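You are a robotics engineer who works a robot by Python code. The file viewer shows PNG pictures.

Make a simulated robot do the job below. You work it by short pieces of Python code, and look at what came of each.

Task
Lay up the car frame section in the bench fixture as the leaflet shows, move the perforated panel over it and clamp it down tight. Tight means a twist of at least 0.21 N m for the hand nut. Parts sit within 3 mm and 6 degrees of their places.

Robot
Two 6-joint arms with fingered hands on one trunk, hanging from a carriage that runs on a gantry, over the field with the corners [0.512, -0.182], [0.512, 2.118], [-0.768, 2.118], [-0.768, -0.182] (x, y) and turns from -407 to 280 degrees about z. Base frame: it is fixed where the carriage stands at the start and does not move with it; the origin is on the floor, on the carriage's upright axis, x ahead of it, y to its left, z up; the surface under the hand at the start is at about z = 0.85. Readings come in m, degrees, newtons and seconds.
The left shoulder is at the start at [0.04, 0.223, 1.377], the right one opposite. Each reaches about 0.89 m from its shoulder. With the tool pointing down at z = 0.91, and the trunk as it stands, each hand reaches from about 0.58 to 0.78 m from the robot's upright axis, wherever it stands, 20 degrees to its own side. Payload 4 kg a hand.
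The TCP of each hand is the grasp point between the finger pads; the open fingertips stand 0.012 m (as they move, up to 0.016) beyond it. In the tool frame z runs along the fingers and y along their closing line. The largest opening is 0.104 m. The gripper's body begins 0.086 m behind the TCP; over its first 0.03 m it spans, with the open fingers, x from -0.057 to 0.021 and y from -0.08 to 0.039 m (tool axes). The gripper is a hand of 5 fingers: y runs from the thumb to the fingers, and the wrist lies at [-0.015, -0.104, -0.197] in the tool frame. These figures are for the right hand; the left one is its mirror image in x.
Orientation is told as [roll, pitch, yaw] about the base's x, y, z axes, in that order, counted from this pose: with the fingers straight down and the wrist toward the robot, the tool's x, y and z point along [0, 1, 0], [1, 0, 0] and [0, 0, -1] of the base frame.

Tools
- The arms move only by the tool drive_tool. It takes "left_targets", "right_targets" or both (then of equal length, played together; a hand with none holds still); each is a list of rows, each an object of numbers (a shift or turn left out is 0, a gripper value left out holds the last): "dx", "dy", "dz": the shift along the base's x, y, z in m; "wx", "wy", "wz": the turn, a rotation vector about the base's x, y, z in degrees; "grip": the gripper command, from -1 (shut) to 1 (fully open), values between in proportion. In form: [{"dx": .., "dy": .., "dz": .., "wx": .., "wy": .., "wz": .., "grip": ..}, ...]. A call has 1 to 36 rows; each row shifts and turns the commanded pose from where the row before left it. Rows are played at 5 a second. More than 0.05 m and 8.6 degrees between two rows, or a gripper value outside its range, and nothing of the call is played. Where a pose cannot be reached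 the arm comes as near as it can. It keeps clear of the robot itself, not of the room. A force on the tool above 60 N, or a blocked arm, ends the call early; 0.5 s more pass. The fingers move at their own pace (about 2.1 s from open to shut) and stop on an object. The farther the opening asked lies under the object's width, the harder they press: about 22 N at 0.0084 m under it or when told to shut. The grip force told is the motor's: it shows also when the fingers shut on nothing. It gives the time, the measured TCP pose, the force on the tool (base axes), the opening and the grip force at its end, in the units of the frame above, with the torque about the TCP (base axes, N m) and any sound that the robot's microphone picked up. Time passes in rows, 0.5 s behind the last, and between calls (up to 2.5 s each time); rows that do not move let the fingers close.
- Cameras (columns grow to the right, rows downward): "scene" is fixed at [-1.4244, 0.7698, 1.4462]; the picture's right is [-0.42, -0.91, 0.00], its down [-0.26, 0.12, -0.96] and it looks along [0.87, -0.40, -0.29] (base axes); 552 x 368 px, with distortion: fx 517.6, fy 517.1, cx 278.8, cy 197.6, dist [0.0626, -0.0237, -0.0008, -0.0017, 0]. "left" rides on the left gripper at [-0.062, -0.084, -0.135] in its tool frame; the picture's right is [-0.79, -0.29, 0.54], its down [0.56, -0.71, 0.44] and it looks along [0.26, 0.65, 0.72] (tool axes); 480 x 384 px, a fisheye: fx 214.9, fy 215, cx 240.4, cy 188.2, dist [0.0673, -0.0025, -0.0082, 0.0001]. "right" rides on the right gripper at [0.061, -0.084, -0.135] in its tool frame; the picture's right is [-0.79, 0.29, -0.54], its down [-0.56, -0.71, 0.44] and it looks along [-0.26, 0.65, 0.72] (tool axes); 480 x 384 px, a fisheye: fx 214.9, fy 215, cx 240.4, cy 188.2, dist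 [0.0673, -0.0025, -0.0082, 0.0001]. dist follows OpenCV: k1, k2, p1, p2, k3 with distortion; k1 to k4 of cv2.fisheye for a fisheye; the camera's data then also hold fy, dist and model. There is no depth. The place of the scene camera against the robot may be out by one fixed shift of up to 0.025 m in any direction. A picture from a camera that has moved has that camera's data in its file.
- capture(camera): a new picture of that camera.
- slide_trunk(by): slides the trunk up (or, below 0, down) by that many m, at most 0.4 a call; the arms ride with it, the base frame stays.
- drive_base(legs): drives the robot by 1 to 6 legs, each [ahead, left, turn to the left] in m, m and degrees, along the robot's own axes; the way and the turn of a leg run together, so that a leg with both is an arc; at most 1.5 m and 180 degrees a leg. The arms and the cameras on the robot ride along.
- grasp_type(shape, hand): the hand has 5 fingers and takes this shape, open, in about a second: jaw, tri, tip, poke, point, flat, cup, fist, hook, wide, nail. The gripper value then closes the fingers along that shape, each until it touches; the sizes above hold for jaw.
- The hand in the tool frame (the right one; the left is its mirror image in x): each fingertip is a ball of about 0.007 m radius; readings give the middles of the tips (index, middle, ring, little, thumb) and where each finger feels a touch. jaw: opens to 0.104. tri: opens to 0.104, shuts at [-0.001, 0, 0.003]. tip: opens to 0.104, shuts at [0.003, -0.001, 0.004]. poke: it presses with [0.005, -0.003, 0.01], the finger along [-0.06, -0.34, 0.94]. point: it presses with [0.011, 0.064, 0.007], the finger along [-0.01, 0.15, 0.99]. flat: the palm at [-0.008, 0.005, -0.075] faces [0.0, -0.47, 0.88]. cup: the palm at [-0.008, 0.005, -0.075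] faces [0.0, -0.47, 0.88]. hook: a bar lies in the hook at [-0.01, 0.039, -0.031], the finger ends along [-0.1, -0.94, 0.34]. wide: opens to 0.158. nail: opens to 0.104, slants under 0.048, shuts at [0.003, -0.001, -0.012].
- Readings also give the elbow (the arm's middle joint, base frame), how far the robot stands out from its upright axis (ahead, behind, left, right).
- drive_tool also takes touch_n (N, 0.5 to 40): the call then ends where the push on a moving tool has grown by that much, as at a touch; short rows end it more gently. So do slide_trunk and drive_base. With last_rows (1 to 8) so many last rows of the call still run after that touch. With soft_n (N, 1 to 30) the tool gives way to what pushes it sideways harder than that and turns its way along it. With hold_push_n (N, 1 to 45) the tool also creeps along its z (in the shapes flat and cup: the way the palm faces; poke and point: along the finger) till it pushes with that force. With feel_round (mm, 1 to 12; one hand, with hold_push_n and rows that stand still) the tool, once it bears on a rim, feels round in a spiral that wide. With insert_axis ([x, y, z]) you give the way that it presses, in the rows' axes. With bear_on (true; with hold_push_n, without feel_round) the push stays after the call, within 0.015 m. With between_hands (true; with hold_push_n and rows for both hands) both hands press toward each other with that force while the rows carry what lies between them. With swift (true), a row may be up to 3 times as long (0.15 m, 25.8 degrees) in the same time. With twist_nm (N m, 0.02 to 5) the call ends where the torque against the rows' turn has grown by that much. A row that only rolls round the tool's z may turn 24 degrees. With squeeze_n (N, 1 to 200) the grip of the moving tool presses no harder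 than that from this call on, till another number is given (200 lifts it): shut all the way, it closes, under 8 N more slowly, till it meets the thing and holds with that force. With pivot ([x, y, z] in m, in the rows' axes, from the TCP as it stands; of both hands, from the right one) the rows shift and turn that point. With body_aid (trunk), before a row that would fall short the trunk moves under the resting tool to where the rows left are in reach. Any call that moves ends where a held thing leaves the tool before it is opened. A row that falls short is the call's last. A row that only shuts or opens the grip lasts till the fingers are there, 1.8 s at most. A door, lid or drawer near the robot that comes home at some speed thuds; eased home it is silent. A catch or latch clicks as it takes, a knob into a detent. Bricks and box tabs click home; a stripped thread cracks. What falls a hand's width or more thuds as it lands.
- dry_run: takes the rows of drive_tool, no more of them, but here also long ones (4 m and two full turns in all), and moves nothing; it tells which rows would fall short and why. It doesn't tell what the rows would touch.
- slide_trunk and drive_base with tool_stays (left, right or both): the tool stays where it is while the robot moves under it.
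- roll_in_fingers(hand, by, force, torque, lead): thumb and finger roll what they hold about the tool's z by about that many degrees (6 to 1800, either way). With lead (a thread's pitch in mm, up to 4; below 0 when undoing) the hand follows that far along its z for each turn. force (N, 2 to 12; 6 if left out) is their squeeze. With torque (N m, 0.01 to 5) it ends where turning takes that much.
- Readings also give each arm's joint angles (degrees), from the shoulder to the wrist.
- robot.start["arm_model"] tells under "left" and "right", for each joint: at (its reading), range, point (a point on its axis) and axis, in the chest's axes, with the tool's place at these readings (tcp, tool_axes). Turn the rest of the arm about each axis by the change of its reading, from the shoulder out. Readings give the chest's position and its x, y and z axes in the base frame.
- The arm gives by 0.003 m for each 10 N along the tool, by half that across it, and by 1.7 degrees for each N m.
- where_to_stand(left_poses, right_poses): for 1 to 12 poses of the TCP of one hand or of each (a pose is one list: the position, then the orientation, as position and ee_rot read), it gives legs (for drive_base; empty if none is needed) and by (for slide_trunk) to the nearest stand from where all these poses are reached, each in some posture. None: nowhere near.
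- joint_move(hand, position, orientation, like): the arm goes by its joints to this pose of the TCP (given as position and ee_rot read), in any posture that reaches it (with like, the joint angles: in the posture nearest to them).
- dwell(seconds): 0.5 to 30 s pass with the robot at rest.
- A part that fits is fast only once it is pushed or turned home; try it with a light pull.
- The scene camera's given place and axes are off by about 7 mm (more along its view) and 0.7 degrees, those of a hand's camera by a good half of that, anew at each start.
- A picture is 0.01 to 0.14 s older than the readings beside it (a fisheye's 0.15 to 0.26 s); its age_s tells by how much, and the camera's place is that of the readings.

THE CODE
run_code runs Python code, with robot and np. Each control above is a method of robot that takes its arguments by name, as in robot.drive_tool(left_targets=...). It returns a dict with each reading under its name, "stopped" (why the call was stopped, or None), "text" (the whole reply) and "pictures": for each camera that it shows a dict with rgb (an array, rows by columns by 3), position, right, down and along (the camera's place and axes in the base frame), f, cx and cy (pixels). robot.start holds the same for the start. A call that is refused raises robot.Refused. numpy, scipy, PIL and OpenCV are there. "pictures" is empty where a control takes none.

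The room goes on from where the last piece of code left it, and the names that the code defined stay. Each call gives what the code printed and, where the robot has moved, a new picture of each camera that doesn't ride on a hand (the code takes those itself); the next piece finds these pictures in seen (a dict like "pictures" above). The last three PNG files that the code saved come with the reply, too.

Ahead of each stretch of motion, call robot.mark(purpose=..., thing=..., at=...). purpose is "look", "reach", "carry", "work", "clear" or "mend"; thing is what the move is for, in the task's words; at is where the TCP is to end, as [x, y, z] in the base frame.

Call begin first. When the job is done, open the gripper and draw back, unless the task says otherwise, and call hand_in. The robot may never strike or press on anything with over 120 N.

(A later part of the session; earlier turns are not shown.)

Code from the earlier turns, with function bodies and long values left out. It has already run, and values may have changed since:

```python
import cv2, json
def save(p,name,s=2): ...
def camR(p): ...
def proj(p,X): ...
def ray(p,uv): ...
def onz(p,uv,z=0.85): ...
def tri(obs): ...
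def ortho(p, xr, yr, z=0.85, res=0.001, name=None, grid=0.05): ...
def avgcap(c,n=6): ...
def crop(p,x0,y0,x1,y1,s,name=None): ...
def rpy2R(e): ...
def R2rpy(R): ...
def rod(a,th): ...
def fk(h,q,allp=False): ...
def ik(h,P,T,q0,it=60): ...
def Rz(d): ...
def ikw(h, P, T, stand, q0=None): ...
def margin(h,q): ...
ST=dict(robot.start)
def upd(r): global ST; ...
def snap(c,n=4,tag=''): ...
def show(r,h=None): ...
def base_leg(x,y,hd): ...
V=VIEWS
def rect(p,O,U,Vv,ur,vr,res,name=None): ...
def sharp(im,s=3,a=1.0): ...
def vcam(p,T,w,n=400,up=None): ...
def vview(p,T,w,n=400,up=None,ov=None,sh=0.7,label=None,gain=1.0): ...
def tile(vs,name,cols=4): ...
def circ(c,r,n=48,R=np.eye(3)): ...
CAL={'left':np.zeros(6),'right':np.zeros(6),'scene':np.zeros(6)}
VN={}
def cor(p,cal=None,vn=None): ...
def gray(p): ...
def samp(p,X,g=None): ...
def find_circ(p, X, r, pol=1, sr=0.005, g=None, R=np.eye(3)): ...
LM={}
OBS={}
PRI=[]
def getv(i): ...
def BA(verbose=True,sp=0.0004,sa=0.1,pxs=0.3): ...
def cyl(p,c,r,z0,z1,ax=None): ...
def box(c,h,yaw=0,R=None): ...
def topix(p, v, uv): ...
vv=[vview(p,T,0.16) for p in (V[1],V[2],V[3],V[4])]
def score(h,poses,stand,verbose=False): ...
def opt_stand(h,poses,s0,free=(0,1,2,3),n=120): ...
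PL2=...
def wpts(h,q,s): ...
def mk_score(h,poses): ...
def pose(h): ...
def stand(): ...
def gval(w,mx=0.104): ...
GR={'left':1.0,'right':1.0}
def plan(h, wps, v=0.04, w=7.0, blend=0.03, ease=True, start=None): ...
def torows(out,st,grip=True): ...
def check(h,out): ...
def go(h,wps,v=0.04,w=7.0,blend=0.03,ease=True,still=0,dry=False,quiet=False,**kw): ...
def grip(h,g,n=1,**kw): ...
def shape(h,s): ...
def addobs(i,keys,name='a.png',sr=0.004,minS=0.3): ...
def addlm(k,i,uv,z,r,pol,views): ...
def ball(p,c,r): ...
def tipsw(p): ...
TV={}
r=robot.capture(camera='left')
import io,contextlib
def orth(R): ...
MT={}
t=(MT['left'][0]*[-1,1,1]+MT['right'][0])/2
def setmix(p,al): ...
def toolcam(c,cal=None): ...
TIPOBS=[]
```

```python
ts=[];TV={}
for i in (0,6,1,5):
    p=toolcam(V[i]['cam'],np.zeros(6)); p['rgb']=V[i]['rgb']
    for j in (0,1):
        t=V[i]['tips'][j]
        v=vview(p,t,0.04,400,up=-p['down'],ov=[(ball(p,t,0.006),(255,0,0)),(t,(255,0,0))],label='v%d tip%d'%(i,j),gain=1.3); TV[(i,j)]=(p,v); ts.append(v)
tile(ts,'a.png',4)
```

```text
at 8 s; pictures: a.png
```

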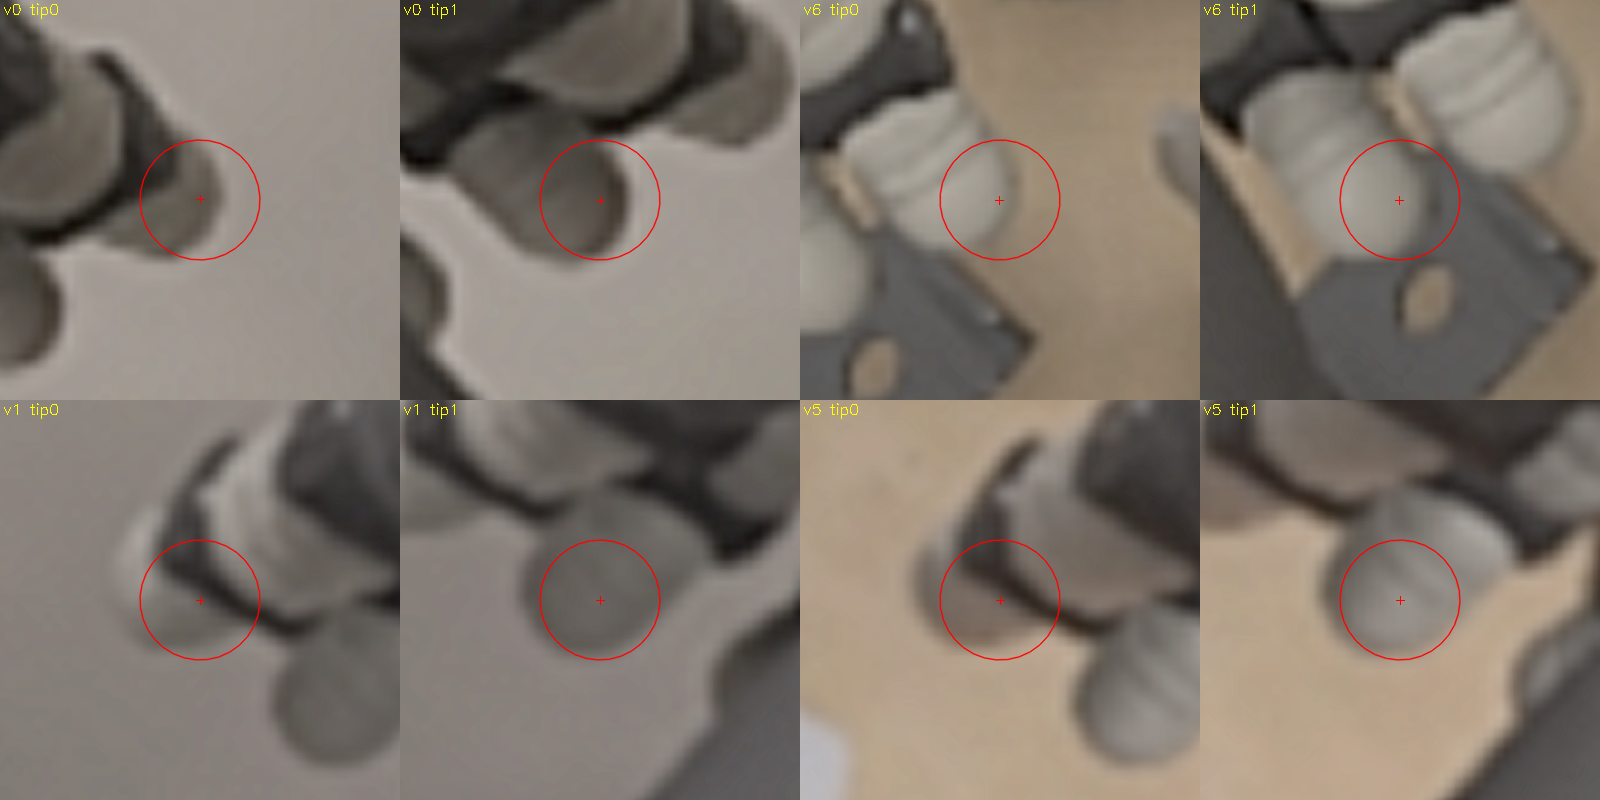

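```python
for (i,j),uv in {(0,0):(157,196),(0,1):(165,199),(6,0):(153,188),(6,1):(168,197),(1,0):(178,185),(1,1):(187,190)}.items():
    p,v=TV[(i,j)]; TIPOBS.append((V[i]['cam'],V[i]['tips'][j].copy(),topix(p,v,uv)))
def BA(verbose=True,sp=0.0005,sa=0.12,pxs=0.3,nit=6):
    cnt={}
    for (k,i) in OBS: cnt[k]=cnt.get(k,0)+1
    ks=[k for k in cnt if cnt[k]>=2]; vs=sorted({i for (k,i) in OBS if k in ks},key=lambda i:-1 if i=='S' else i); cams=['left','right','scene']
    x0=np.concatenate([CAL[c] for c in cams]+[VN.get(i,np.zeros(6)) for i in vs]+[LM[k] for k in ks])
    nv=18+6*len(vs); byv={i:[k for k in ks if (k,i) in OBS] for i in vs}; ki={k:j for j,k in enumerate(ks)}
    cs={'left':np.r_[[.003]*3,[np.radians(.3)]*3],'right':np.r_[[.003]*3,[np.radians(.3)]*3],'scene':np.r_[[.015]*3,[np.radians(.6)]*3]}
    vsig=np.r_[[sp]*3,[np.radians(sa)]*3]
    def rv(x,j):
        i=vs[j];p=getv(i); c=cams.index(p['cam']); q=cor(p,x[6*c:6*c+6],x[18+6*j:24+6*j]); L=x[nv:].reshape(-1,3)
        return (proj(q,L[[ki[k] for k in byv[i]]])-np.array([OBS[(k,i)] for k in byv[i]])).ravel()/pxs
    def rp(x):
        L=dict(zip(ks,x[nv:].reshape(-1,3)))
        return np.concatenate([np.atleast_1d(f(L)) for f in PRI])
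    def rt(x):
        tc={c:toolcam(c,x[6*j:6*j+6]) for j,c in enumerate(cams[:2])}
        return np.concatenate([(proj(tc[c],t)-uv)/1.2 for c,t,uv in TIPOBS])
    sig=np.concatenate([cs[c] for c in cams]+[vsig]*len(vs)+[np.full(3*len(ks),np.inf)])
    x=x0.copy()
    for it in range(nit):
        Js=[];rs=[]
        for j,i in enumerate(vs):
            r0=rv(x,j); J=np.zeros((len(r0),len(x))); c=cams.index(getv(i)['cam'])
            for a in list(range(6*c,6*c+6))+list(range(18+6*j,24+6*j)):
                y=x.copy();y[a]+=1e-6;J[:,a]=(rv(y,j)-r0)/1e-6
            for a in range(3):
                y=x.copy();y[nv+a::3]+=1e-6;d=(rv(y,j)-r0)/1e-6
                for m,k in enumerate(byv[i]): J[2*m:2*m+2,nv+3*ki[k]+a]=d[2*m:2*m+2]
            w=np.ones_like(r0) if it<1 else np.repeat(1/np.sqrt(1+(np.linalg.norm(r0.reshape(-1,2),axis=1)/2.0)**2),2)
            Js.append(J*w[:,None]);rs.append(r0*w)
        for f,idx in((rp,range(nv,len(x))),(rt,range(12))):
            r0=f(x);J=np.zeros((len(r0),len(x)))
            for a in idx:
                y=x.copy();y[a]+=1e-6;J[:,a]=(f(y)-r0)/1e-6
            Js.append(J);rs.append(r0)
        J=np.vstack(Js);rr=np.concatenate(rs); H=J.T@J+np.diag(1/sig**2+1e-3); x=x-np.linalg.solve(H,J.T@rr+x/sig**2)
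    sd=np.sqrt(np.diag(np.linalg.inv(H)))
    for c in range(3): CAL[cams[c]]=x[6*c:6*c+6].copy()
    for j,i in enumerate(vs): VN[i]=x[18+6*j:24+6*j].copy()
    for k in ks: LM[k]=x[nv+3*ki[k]:nv+3*ki[k]+3].copy()
    U=np.r_[[1000]*3,[57.3]*3]
    for c in range(2): print(cams[c],(CAL[cams[c]]*U).round(2),'sd',(sd[6*c:6*c+6]*U).round(2))
    for j,i in enumerate(vs):
        e=np.linalg.norm(rv(x,j).reshape(-1,2),axis=1)*pxs
        if verbose or j>=len(vs)-2 : print('v',i,(VN[i]*U).round(2),'n',len(e),'rms %.2f'%np.sqrt((e**2).mean()),[(k,round(v,1)) for k,v in zip(byv[i],e) if v>0.8])
    for k in ks:
        if verbose or k.startswith('boss') or k=='sp1': print(k,LM[k],(sd[nv+3*ki[k]:nv+3*ki[k]+3]*1000).round(1),cnt[k])
_snap=snap
def snap(c,n=4,tag=''):
    p=_snap(c,n,tag)
    if c!='scene': setmix(p,0.5)
    return p
BA()
PINPX={}
for nm,pk in dict(pinAt=[(198,170),(131,85),(293,99),(304,66)],pinBt=[(198,303),(130,232),(168,64),(168,77)],pinAc=[(191,111),(186,122),(283,234),(290,194)],pinBc=[(190,228),(188,240),(172,200),(171,208)]).items():
    PINPX[nm]=[]
    for i in range(4):
        p=dict(V[i+1]); p['position']=p['raw'][0]; p['right'],p['down'],p['along']=p['raw'][1].T; PINPX[nm].append((i+1,topix(p,vv[i],pk[i])))
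    X,e=tri([(cor(V[i]),uv) for i,uv in PINPX[nm]]); print(nm,X,e*1000); LM[nm]=X
p=cor(V[6])
ov=[(ball(p,t,0.007),(255,0,0)) for t in tipsw(p)]
for k in 'AB': ov+=cyl(p,LM['pin%sc'%k],0.005,LM['pin%sc'%k][2],LM['pin%st'%k][2])+[circ(LM['pin%sc'%k],0.01)]
tile([vview(p,[0.47,-0.05,0.96],0.14,800,ov=ov,gain=1.3)],'a.png',1)
```

```text
left [ 2.59  1.26 -1.44  0.26  0.38 -0.06] sd [0.64 0.7  1.24 0.14 0.13 0.11]
right [ 2.09  1.28  2.98  0.01 -0.05 -0.11] sd [1.02 0.98 1.64 0.18 0.19 0.12]
v 0 [-0.03  0.51  0.21  0.06  0.01 -0.03] n 6 rms 0.20 []
v 1 [ 0.01 -0.   -0.15 -0.04 -0.    0.01] n 7 rms 0.12 []
v 2 [ 0.43 -0.65 -0.03 -0.15 -0.1   0.02] n 9 rms 0.09 []
v 3 [ 0.08 -0.31  0.25 -0.04 -0.09 -0.03] n 8 rms 0.12 []
v 4 [ 0.57  0.14  0.03  0.03 -0.14  0.05] n 11 rms 0.15 []
v 5 [ 0.05  0.28 -0.17  0.11 -0.01  0.04] n 4 rms 0.15 []
v 6 [-1.11  0.03 -0.17 -0.01  0.25 -0.07] n 11 rms 0.11 []
bossL [0.3056 0.0028 0.8966] [0.6 0.7 1.7] 3
bossR [0.0359 0.0023 0.8966] [0.8 1.1 1.7] 2
scrFL [ 0.3608 -0.0769  0.878 ] [0.8 0.8 1.8] 3
scrFR [-0.0185 -0.0776  0.878 ] [0.9 1.4 1.8] 2
brA [ 0.5896 -0.095   0.8529] [1.3 0.8 1.7] 6
brB [ 0.657  -0.0028  0.8529] [1.4 0.8 1.8] 3
slvA [ 0.6896 -0.1475  0.8919] [1.7 0.9 1.8] 4
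slvB [0.4332 0.0901 0.8919] [0.8 0.6 1.8] 3
chL [ 0.5232 -0.2179  0.8551] [1.4 1.1 2.3] 2
panL [ 0.0352 -0.1863  0.8743] [0.9 1.5 2. ] 3
panR [-0.2304 -0.2339  0.8732] [1.8 2.4 2.5] 2
colA [ 0.1532 -0.1219  0.8674] [0.7 1.2 2.3] 2
scrNL [0.3604 0.0824 0.878 ] [0.7 0.6 1.8] 2
sp1 [0.5682 0.0214 0.8521] [1.1 0.7 1.7] 3
sp2 [0.583  0.04   0.8522] [1.2 0.7 1.7] 3
sp3 [ 0.3663 -0.1482  0.8521] [0.9 1.  1.7] 3
sp4 [ 0.3754 -0.1334  0.8521] [0.9 0.9 1.7] 4
sp5 [ 0.4225 -0.0268  0.8521] [0.9 0.7 1.7] 3
sp6 [ 0.2072 -0.1981  0.8521] [0.8 1.3 1.7] 3
pinAt [ 0.4699 -0.0869  0.9581] [0.1959 0.888  0.4419 0.7571]
pinBt [ 0.47   -0.037   0.9587] [0.5199 1.4259 0.3223 0.855 ]
pinAc [ 0.4701 -0.0869  0.8858] [0.2575 0.4595 0.4354 0.7608]
pinBc [ 0.4701 -0.0371  0.8857] [1.116  0.7035 0.7363 0.7035]
at 8 s; pictures: a.png
```

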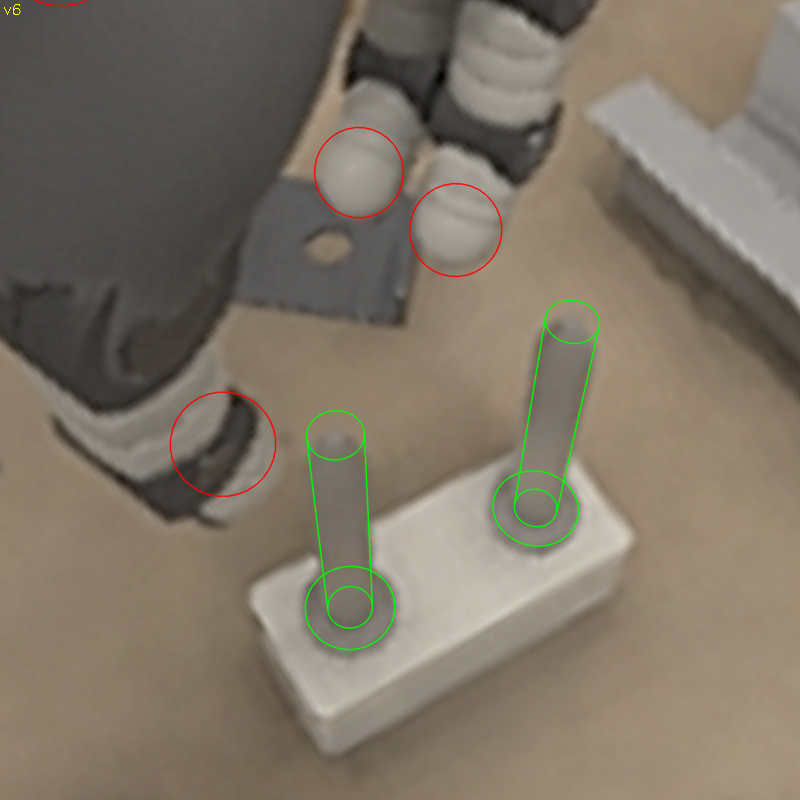

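```python
def toolpose(p):
    c=cor(p); t=toolcam(p['cam']); R=camR(c).T@camR(t); return c['position']-R@t['position'],R
FIX={}
def usefix(p): FIX[p['cam']]=(np.array(ST[p['cam']+'_position']),)+toolpose(p); print('true pose',FIX[p['cam']][1],R2rpy(FIX[p['cam']][2]),'read',ST[p['cam']+'_position'],ST[p['cam']+'_ee_rot'])
def pose(h):
    m=np.array(ST[h+'_position'],float)
    if h in FIX and np.allclose(FIX[h][0],m,atol=1e-6): return FIX[h][1].copy(),FIX[h][2].copy()
    return m,rpy2R(ST[h+'_ee_rot'])
usefix(V[6])
R=rpy2R([0,0,-50]); tgt=np.array([0.470,-0.037,0.938])-R@[0.001,0.002,0]
r=go('left',[(tgt+[0,0,0.035],-50,gval(0.028)),(tgt,-50,None)],v=0.02,blend=0.01)
a=snap('left',tag='at pinB'); ts=addobs(a['id'],['bossL','scrFL','scrNL','slvB','sp1','sp2','sp3','sp4','sp5','sp6'],'b.png'); BA(False); usefix(a)
p=cor(a); ov=[(ball(p,t,0.007),(255,0,0)) for t in tipsw(p)]
for k in 'AB': ov+=cyl(p,LM['pin%sc'%k],0.005,LM['pin%sc'%k][2],LM['pin%st'%k][2])+[circ(LM['pin%sc'%k],0.01)]
tile([vview(p,[0.47,-0.05,0.92],0.14,800,ov=ov,gain=1.3),cv2.resize(a['rgb'],(1000,800))],'a.png',2)
```

```text
true pose [ 0.4666 -0.0359  1.0007] [ -0.2378  -0.1578 -60.0838] read [0.4678, -0.0357, 1.0014] [0.0, -0.3, -60.0]
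check: rows 5 margin 32 err 0.0000 maxx 0.44 elbow z 1.06 wrist 76 [ 17.   9.   0.  87. -15. -76.  41.]
stopped: None; time_s: 9.8; robot x, y, heading: [0.0765, 0.5301, -91.0]; chest position: [0.0789, 0.5299, 1.3774]; left_position: [0.4705, -0.0362, 0.9366]; left_ee_rot: [0.2, 0.2, -49.7]; left_force: [0.6, -0.1, 0.1]; left_wrist_torque: [-0.05, -0.02, -0.01]; left_finger_gap: 0.0295; left_grip_force: 0.1; left_joint angles: [17.4, 9.6, 0.0, 87.0, -14.5, -76.3, 40.8]
  + left joints allow a turn about the tool's z of [140.0, -100.0]
bossL out
scrNL out
slvB out
sp6 out
left [ 2.79  1.35 -1.22  0.28  0.31 -0.09] sd [0.62 0.66 1.19 0.13 0.12 0.11]
right [ 2.13  1.46  3.38  0.06  0.01 -0.15] sd [1.02 0.98 1.61 0.18 0.19 0.12]
v 6 [-0.99 -0.03 -0.53 -0.01  0.25 -0.09] n 11 rms 0.14 []
v 7 [-0.09  0.21  0.55  0.02 -0.01  0.02] n 5 rms 0.19 []
bossL [0.3058 0.0024 0.8955] [0.6 0.7 1.7] 3
bossR [0.0356 0.0018 0.8955] [0.8 1.1 1.7] 2
sp1 [0.569  0.0212 0.8507] [1.1 0.7 1.6] 3
true pose [ 0.4704 -0.0369  0.937 ] [  0.2306   0.1995 -49.6486] read [0.4705, -0.0362, 0.9366] [0.2, 0.2, -49.7]
at 10 s; pictures: scene, b.png, a.png
```

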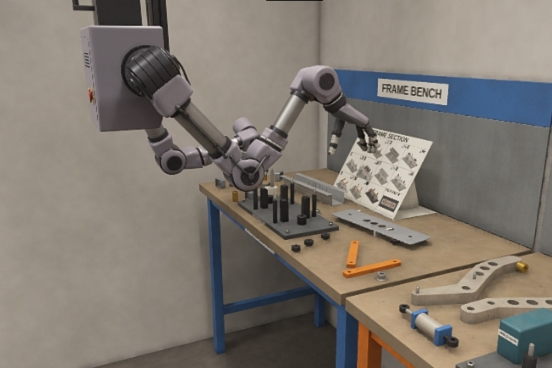

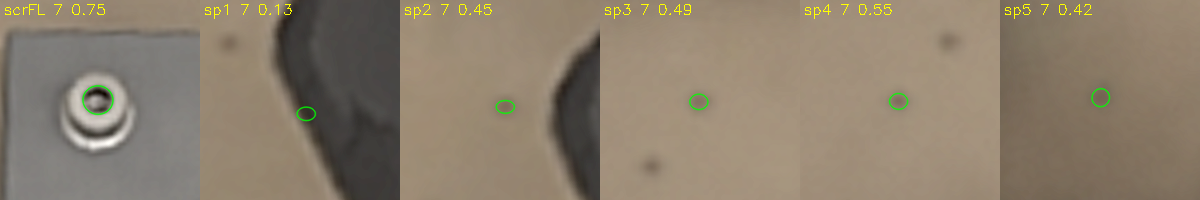

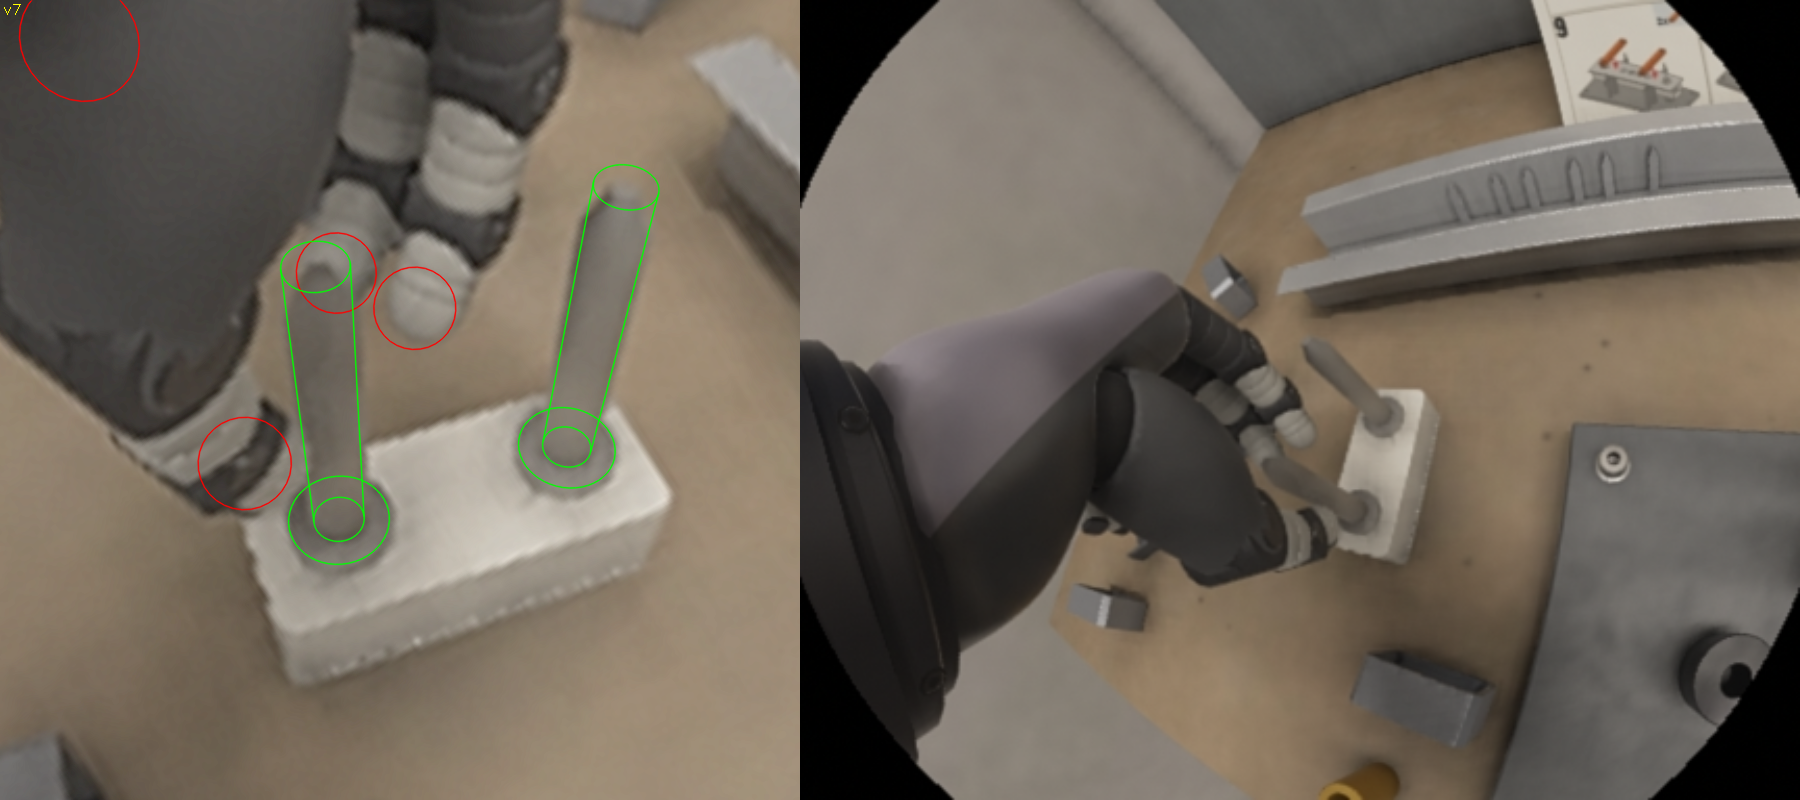

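```python
r=upd(robot.drive_tool(left_targets=[dict(dx=-0.002,dy=0.0005,grip=gval(0.02)),dict(grip=-1),dict(dx=0),dict(dx=0)],squeeze_n=15)); GR['left']=-1; show(r,'left'); print(r['text'])
a=snap('left',tag='grip pinB'); ts=addobs(a['id'],['scrFL','sp2','sp3','sp4','sp5'],None); BA(False); usefix(a)
p=cor(a); ov=[(ball(p,t,0.007),(255,0,0)) for t in tipsw(p)]
for k in 'AB': ov+=cyl(p,LM['pin%sc'%k],0.005,LM['pin%sc'%k][2],LM['pin%st'%k][2])+[circ(LM['pin%sc'%k],0.01)]
tile([vview(p,[0.47,-0.05,0.92],0.14,800,ov=ov,gain=1.3),vview(p,[0.47,-0.05,0.92],0.14,800,gain=1.3)],'a.png',2)
```

```text
stopped: None; time_s: 12.0; robot x, y, heading: [0.0765, 0.5301, -91.0]; chest position: [0.0789, 0.5299, 1.3774]; left_position: [0.4678, -0.0349, 0.9381]; left_ee_rot: [0.2, 0.1, -49.7]; left_force: [0.9, -1.0, 0.4]; left_wrist_torque: [-0.01, -0.03, -0.01]; left_finger_gap: 0.0054; left_grip_force: 10.3; left_joint angles: [17.3, 9.3, 0.0, 87.0, -14.9, -76.2, 40.8]
  + left_mean force [0.28, 0.0, 0.03]
  + left_touch [[-0.002, 0.004, 0.0045], [0.007, 0.0048, 0.0057], None, None, [0.0021, -0.0049, 0.002]]
  + right_mean force [-0.1, 0.28, -0.09]
  + left joints allow a turn about the tool's z of [140.0, -100.0]
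time_s: 12.0
left_position: [0.4678, -0.0349, 0.9381]
left_ee_rot: [0.2, 0.1, -49.7]
left_force: [0.9, -1.0, 0.4]
left_mean force: [0.28, 0.0, 0.03]
left_wrist_torque: [-0.01, -0.03, -0.01]
left_finger_gap: 0.0054
left_grip_force: 10.3
left_shape: tri
left_fingertips: [[-0.0068, 0.0069, 0.0031], [0.0107, 0.0083, 0.004], [0.0257, -0.0068, -0.0617], [0.0417, -0.0099, -0.0654], [0.0003, -0.0108, 0.0023]]
left_touch: [[-0.002, 0.004, 0.0045], [0.007, 0.0048, 0.0057], -, -, [0.0021, -0.0049, 0.002]]
left_joint angles: [17.3, 9.3, 0.0, 87.0, -14.9, -76.2, 40.8]
left_elbow: [0.3526, 0.3532, 1.0621]
right_position: [-0.1922, -0.0308, 1.153]
right_ee_rot: [0.0, 0.1, -91.2]
right_force: [-0.2, -0.5, 0.7]
right_mean force: [-0.1, 0.28, -0.09]
right_wrist_torque: [0.0, 0.0, 0.03]
right_finger_gap: 0.1038
right_grip_force: 0.2
right_shape: jaw
right_fingertips: [[0.0106, 0.0578, 0.0022], [-0.01, 0.0593, 0.0042], [-0.0315, 0.0587, -0.0005], [-0.0546, 0.0548, -0.0175], [0.0004, -0.0587, 0.0021]]
right_joint angles: [34.8, -2.5, 0.0, 110.9, -2.7, -108.7, -0.9]
right_elbow: [-0.1352, 0.2691, 1.1122]
left joints allow a turn about the tool's z of: [140.0, -100.0]
trunk travel left (down, up): [-0.55, 0.25]
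robot x, y, heading: [0.0765, 0.5301, -91.0]
stands out: [0.64, 0.094, 0.464, 0.322]
chest position: [0.0789, 0.5299, 1.3774]
chest axes: [[-0.0203, -0.9998, 0.0], [0.9998, -0.0203, 0.0001], [-0.0001, 0.0, 1.0]]
left [ 2.55  1.07 -1.01  0.22  0.37 -0.07] sd [0.61 0.64 1.17 0.13 0.12 0.1 ]
right [ 2.09  1.37  3.33  0.02 -0.03 -0.14] sd [1.02 0.97 1.6  0.18 0.19 0.12]
v 7 [-0.35  0.4   0.69  0.03  0.01  0.  ] n 5 rms 0.32 []
v 8 [ 0.61 -0.5  -0.36 -0.03 -0.04  0.05] n 5 rms 0.17 []
bossL [0.3057 0.0026 0.896 ] [0.6 0.7 1.6] 3
bossR [0.0357 0.002  0.896 ] [0.8 1.1 1.6] 2
sp1 [0.5685 0.0214 0.8512] [1.  0.6 1.5] 3
true pose [ 0.4677 -0.0361  0.9373] [  0.2333   0.1221 -49.6291] read [0.4678, -0.0349, 0.9381] [0.2, 0.1, -49.7]
at 12 s; pictures: scene, a.png
```

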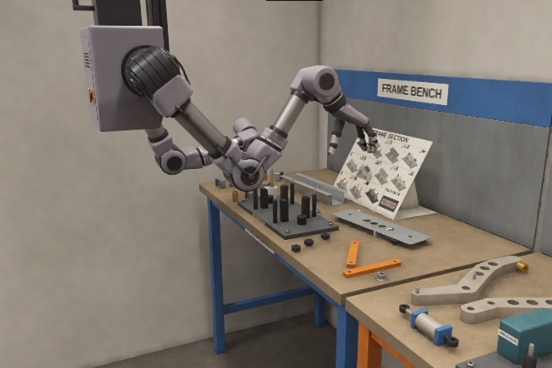

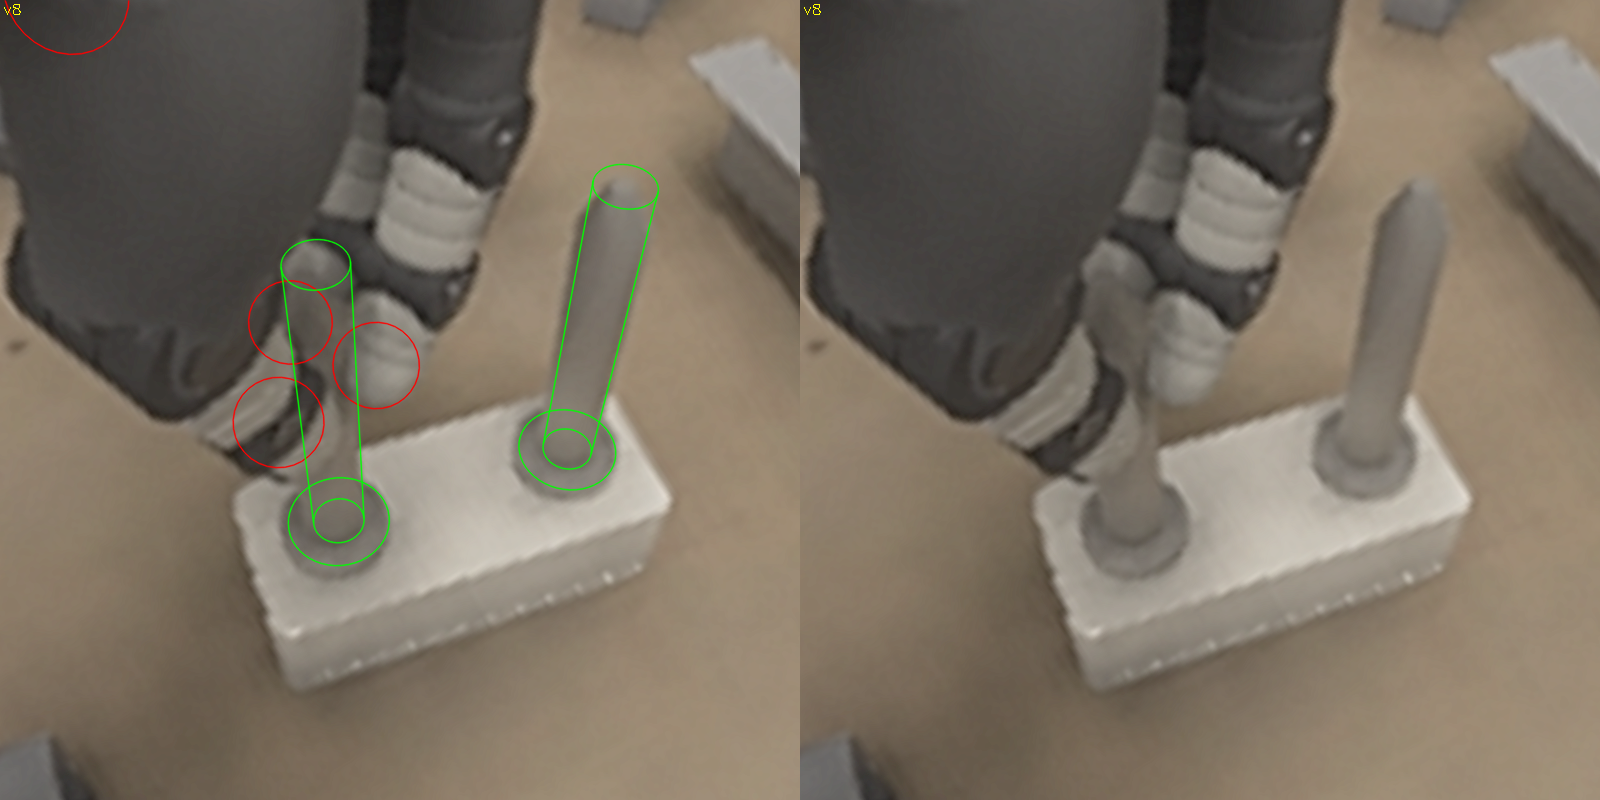

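```python
robot.mark(purpose='carry',thing='first locating pin',at=[0.036,0.002,0.955])
p0,R0_=pose('left')
r=go('left',[(p0+[0,0,0.04],None,None),(p0+[-0.03,0.005,0.135],-65,None)],v=0.025,blend=0.01); print(r['left_touch'],r['left_fingertips'])
a=snap('left',tag='pinB lifted')
def toolview(p):
    q=toolcam(p['cam']); q['rgb']=p['rgb']; q['id']=p['id']; return q
q=toolview(a); ov=cyl(q,[0.0025,0.0005],0.005,-0.02,0.08)+[circ([0.0025,0.0005,0.052],0.01)]
tile([vview(q,[0,0,0.03],0.14,800,up=np.array([0,0,-1.]),ov=ov,gain=1.3),cv2.resize(a['rgb'],(1000,800))],'a.png',2)
```

```text
check: rows 7 margin 19 err 0.0000 maxx 0.43 elbow z 1.06 wrist 78 [ 24.  11.   0. 106.  -5. -96.  23.]
stopped: None; time_s: 13.9; robot x, y, heading: [0.0765, 0.5301, -91.0]; chest position: [0.0788, 0.5299, 1.3774]; left_position: [0.4362, -0.0314, 1.073]; left_ee_rot: [-0.2, -0.1, -65.3]; left_force: [-0.1, -0.2, -0.6]; left_wrist_torque: [0.02, 0.02, -0.01]; left_finger_gap: 0.005; left_grip_force: 15.0; left_joint angles: [23.8, 11.0, 0.0, 106.5, -4.3, -96.4, 22.8]
  + left_touch [[-0.0034, 0.0042, 0.0025], [0.0071, 0.0041, 0.0042], None, None, [0.0015, -0.0049, 0.0017]]
  + left joints allow a turn about the tool's z of [110.0, -70.0]
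[[-0.0034, 0.0042, 0.0025], [0.0071, 0.0041, 0.0042], None, None, [0.0015, -0.0049, 0.0017]] [[-0.0068, 0.0069, 0.0031], [0.0106, 0.0074, 0.0036], [0.0268, -0.0041, -0.0645], [0.0438, -0.0074, -0.0698], [0.0001, -0.0099, 0.0021]]
at 14 s; pictures: scene, a.png
```

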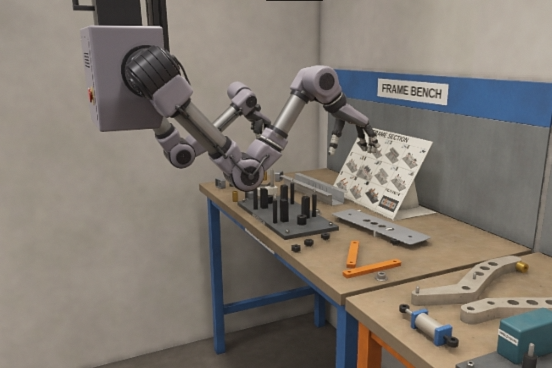

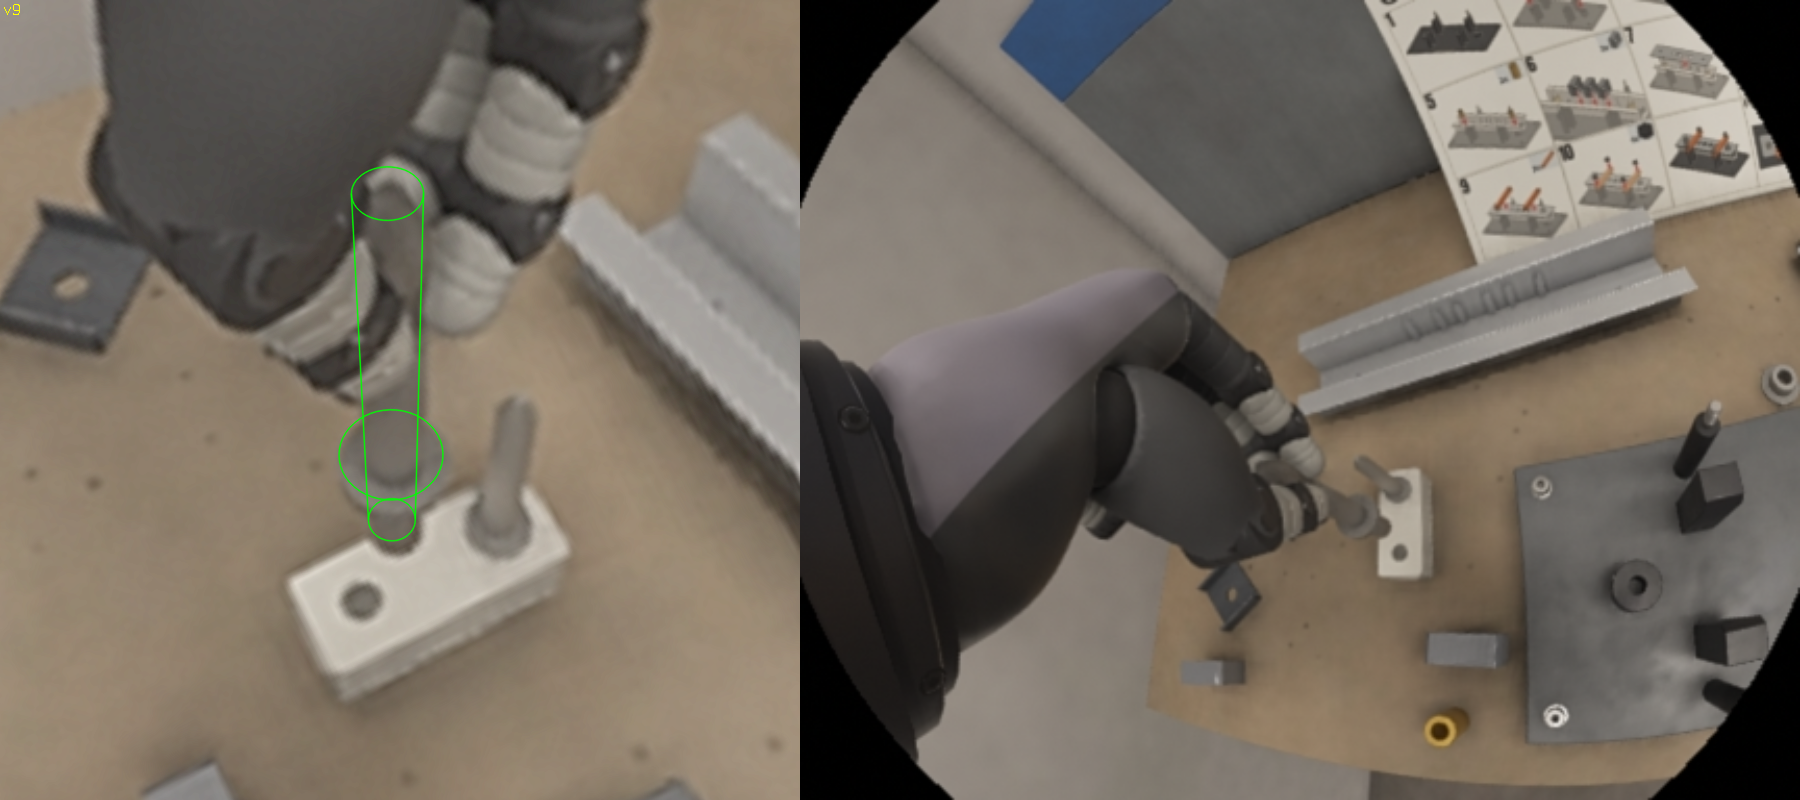

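```python
addobs(9,['bossL','scrFL','scrNL','slvB','sp1','sp2','sp3','sp4','sp5','sp6','brB','colA'],None)
f=mk_score('left',PL2); print(f([0.30,0.61,-134,1.3775],True))
r=upd(robot.drive_base(legs=[base_leg(0.30,0.60,-134)])); show(r,'left')
a=snap('left',tag='carry pinB')
r=go('left',[([0.05,0.003,1.06],-120,None),([0.036,0.003,1.005],-120,None)],v=0.035,blend=0.015); print(r['left_touch'])
a=snap('left',tag='above bossR')
q=toolview(a); ov=cyl(q,[0.0025,0.0005],0.005,-0.02,0.08)+[circ([0.0025,0.0005,0.052],0.01)]
tile([vview(q,[0,0,0.06],0.14,800,up=np.array([0,0,-1.]),ov=ov,gain=1.3),cv2.resize(a['rgb'],(1000,800))],'a.png',2); save(V[-2],'b.png')
```

```text
(0.469, -0.036, 0.94, -60) 31.5 [-22.  51.   0. 110.   9. -83.  95.] elbow [0.66 0.28 1.16]
(0.305, 0.003, 1.03, -110) 17.6 [ -7.  40.   0. 126.  16. -85.  44.] elbow [0.59 0.27 1.11]
(0.035, 0.003, 1.03, -120) 13.2 [ 30. -10.   0.  89. -18. -82.  13.] elbow [0.26 0.33 1.1 ]
(0.035, 0.003, 0.94, -120) 14.4 [ 25.  -9.   0.  79. -18. -68.  16.] elbow [0.28 0.34 1.08]
(0.387, -0.225, 0.89, -86) 32.4 [ 26.  32.   0.  52.   7. -52.  38.] elbow [0.46 0.19 1.13]
(0.17, 0.003, 1.02, -90) 20.5 [ 18.  -3.   0. 103. -27. -92.  36.] elbow [0.33 0.34 1.06]
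(0.17, 0.003, 0.94, -90) 20.8 [ 13.  -2.   0.  95. -27. -80.  42.] elbow [0.35 0.36 1.05]
-11.05182581910807
stopped: None; time_s: 16.5; robot x, y, heading: [0.2976, 0.5979, -134.6]; chest position: [0.3009, 0.5966, 1.3764]; left_position: [0.1762, -0.0564, 1.0726]; left_ee_rot: [-0.2, 0.1, -108.8]; left_force: [-0.1, 0.9, -1.3]; left_wrist_torque: [-0.01, 0.03, -0.02]; left_finger_gap: 0.005; left_grip_force: 15.1; left_joint angles: [23.8, 11.1, 0.0, 106.5, -4.2, -96.5, 22.9]
  + left_touch [[-0.0034, 0.0036, 0.0022], [0.0073, 0.0046, 0.0043], None, None, [0.0011, -0.0052, 0.0021]]
check: rows 7 margin 13 err 0.0000 maxx 0.43 elbow z 1.08 wrist 80 [ 26. -10.   0.  90. -19. -80.  13.]
stopped: None; time_s: 18.3; robot x, y, heading: [0.2979, 0.5979, -134.7]; chest position: [0.3011, 0.5965, 1.3764]; left_position: [0.0362, 0.0024, 1.0068]; left_ee_rot: [0.0, -0.2, -119.8]; left_force: [-0.1, 0.2, -1.1]; left_wrist_torque: [0.01, 0.0, -0.02]; left_finger_gap: 0.0049; left_grip_force: 15.0; left_joint angles: [26.2, -10.4, 0.0, 89.6, -19.4, -79.7, 13.5]
  + left_touch [[-0.0035, 0.0039, 0.0032], [0.0064, 0.0044, 0.0051], None, None, [0.0006, -0.0049, 0.0021]]
  + left joints allow a turn about the tool's z of [130.0, -110.0]
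[[-0.0035, 0.0039, 0.0032], [0.0064, 0.0044, 0.0051], None, None, [0.0006, -0.0049, 0.0021]]
at 18 s; pictures: scene, a.png, b.png
```

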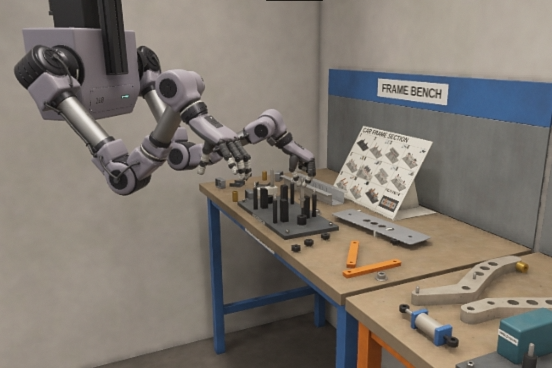

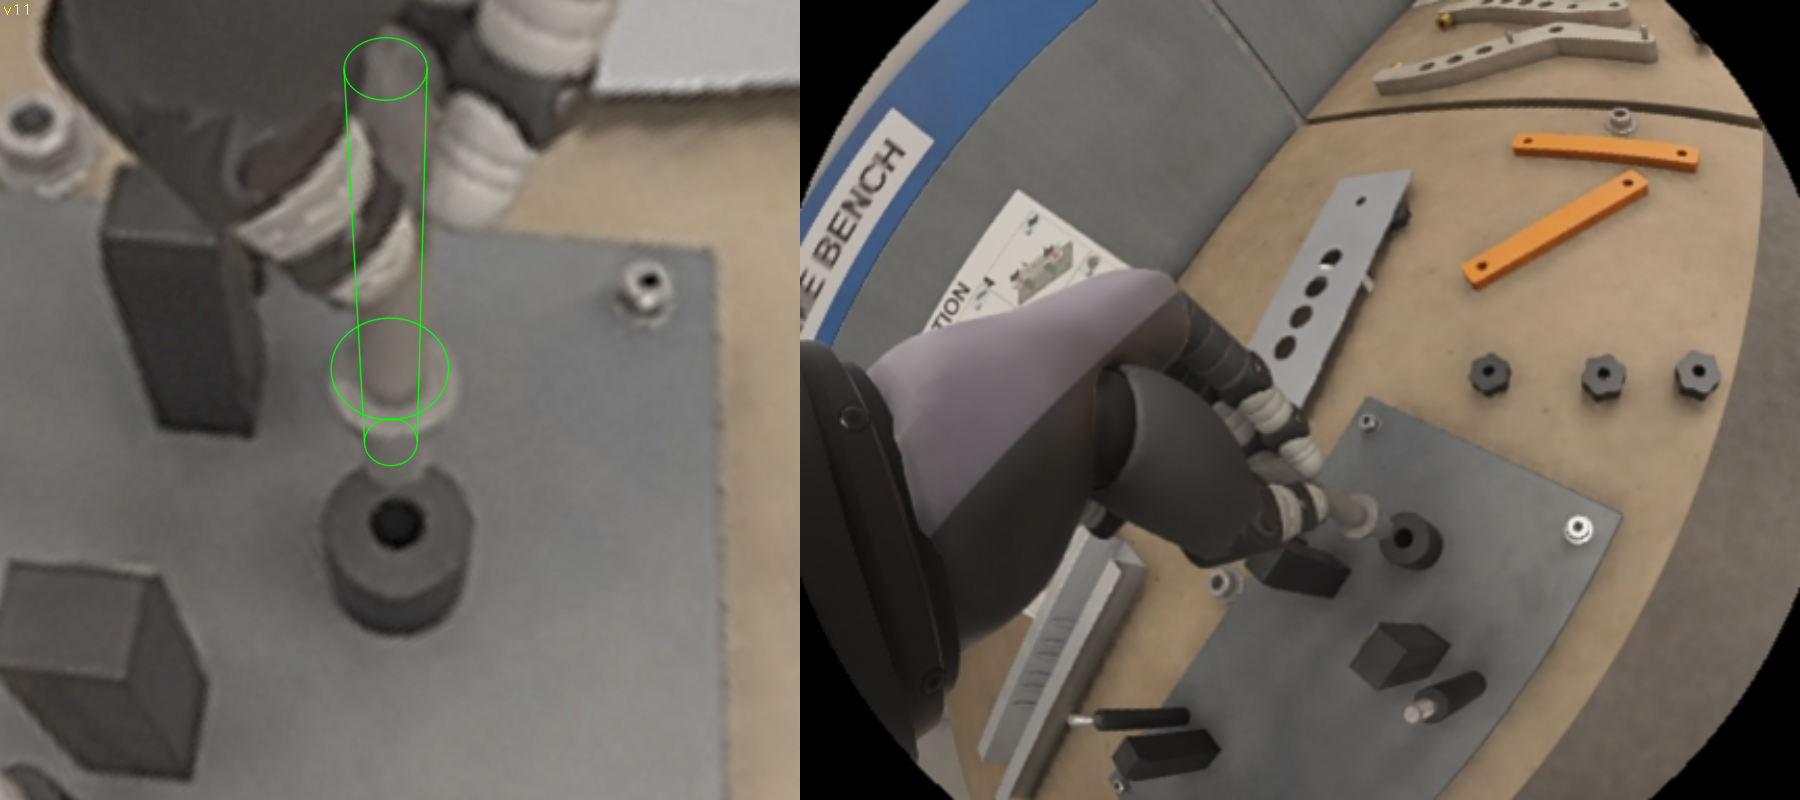

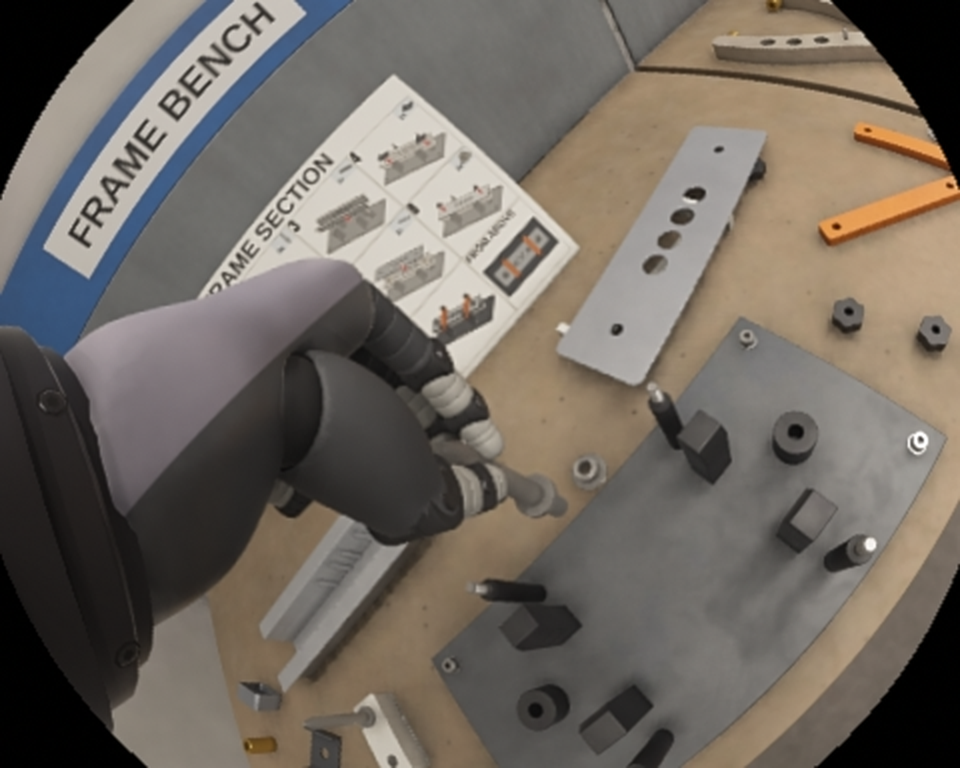

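```python
ts=addobs(10,['bossL','bossR','scrFL','scrFR','panL','panR','colA','slvA'],None)+addobs(11,['bossR','scrFR','panR','colA','scrFL'],None)
k=480/1000*2
ts+=addlm('scrNR',10,(917,441),0.878,0.003,1,[5,10,11])
ts+=addlm('nut1',11,((1488-800)*k,371*k),0.866,0.004,1,[5,10,11])
ts+=addlm('nut2',11,((1603-800)*k,373*k),0.866,0.004,1,[5,10,11])
ts+=addlm('nut3',11,((1698-800)*k,371*k),0.866,0.004,1,[5,11])
ts+=addlm('barA1',11,((1482-800)*k,266*k),0.861,0.0045,1,[5,10,11])
ts+=addlm('barA2',11,((1628-800)*k,182*k),0.861,0.0045,1,[5,11])
ts+=addlm('barB1',11,((1528-800)*k,140*k),0.861,0.0045,1,[10,11])
ts+=addlm('barB2',11,((1682-800)*k,153*k),0.861,0.0045,1,[5,11])
tile(ts,'a.png',8)
```

```text
scrFL out
at 18 s; pictures: a.png
```

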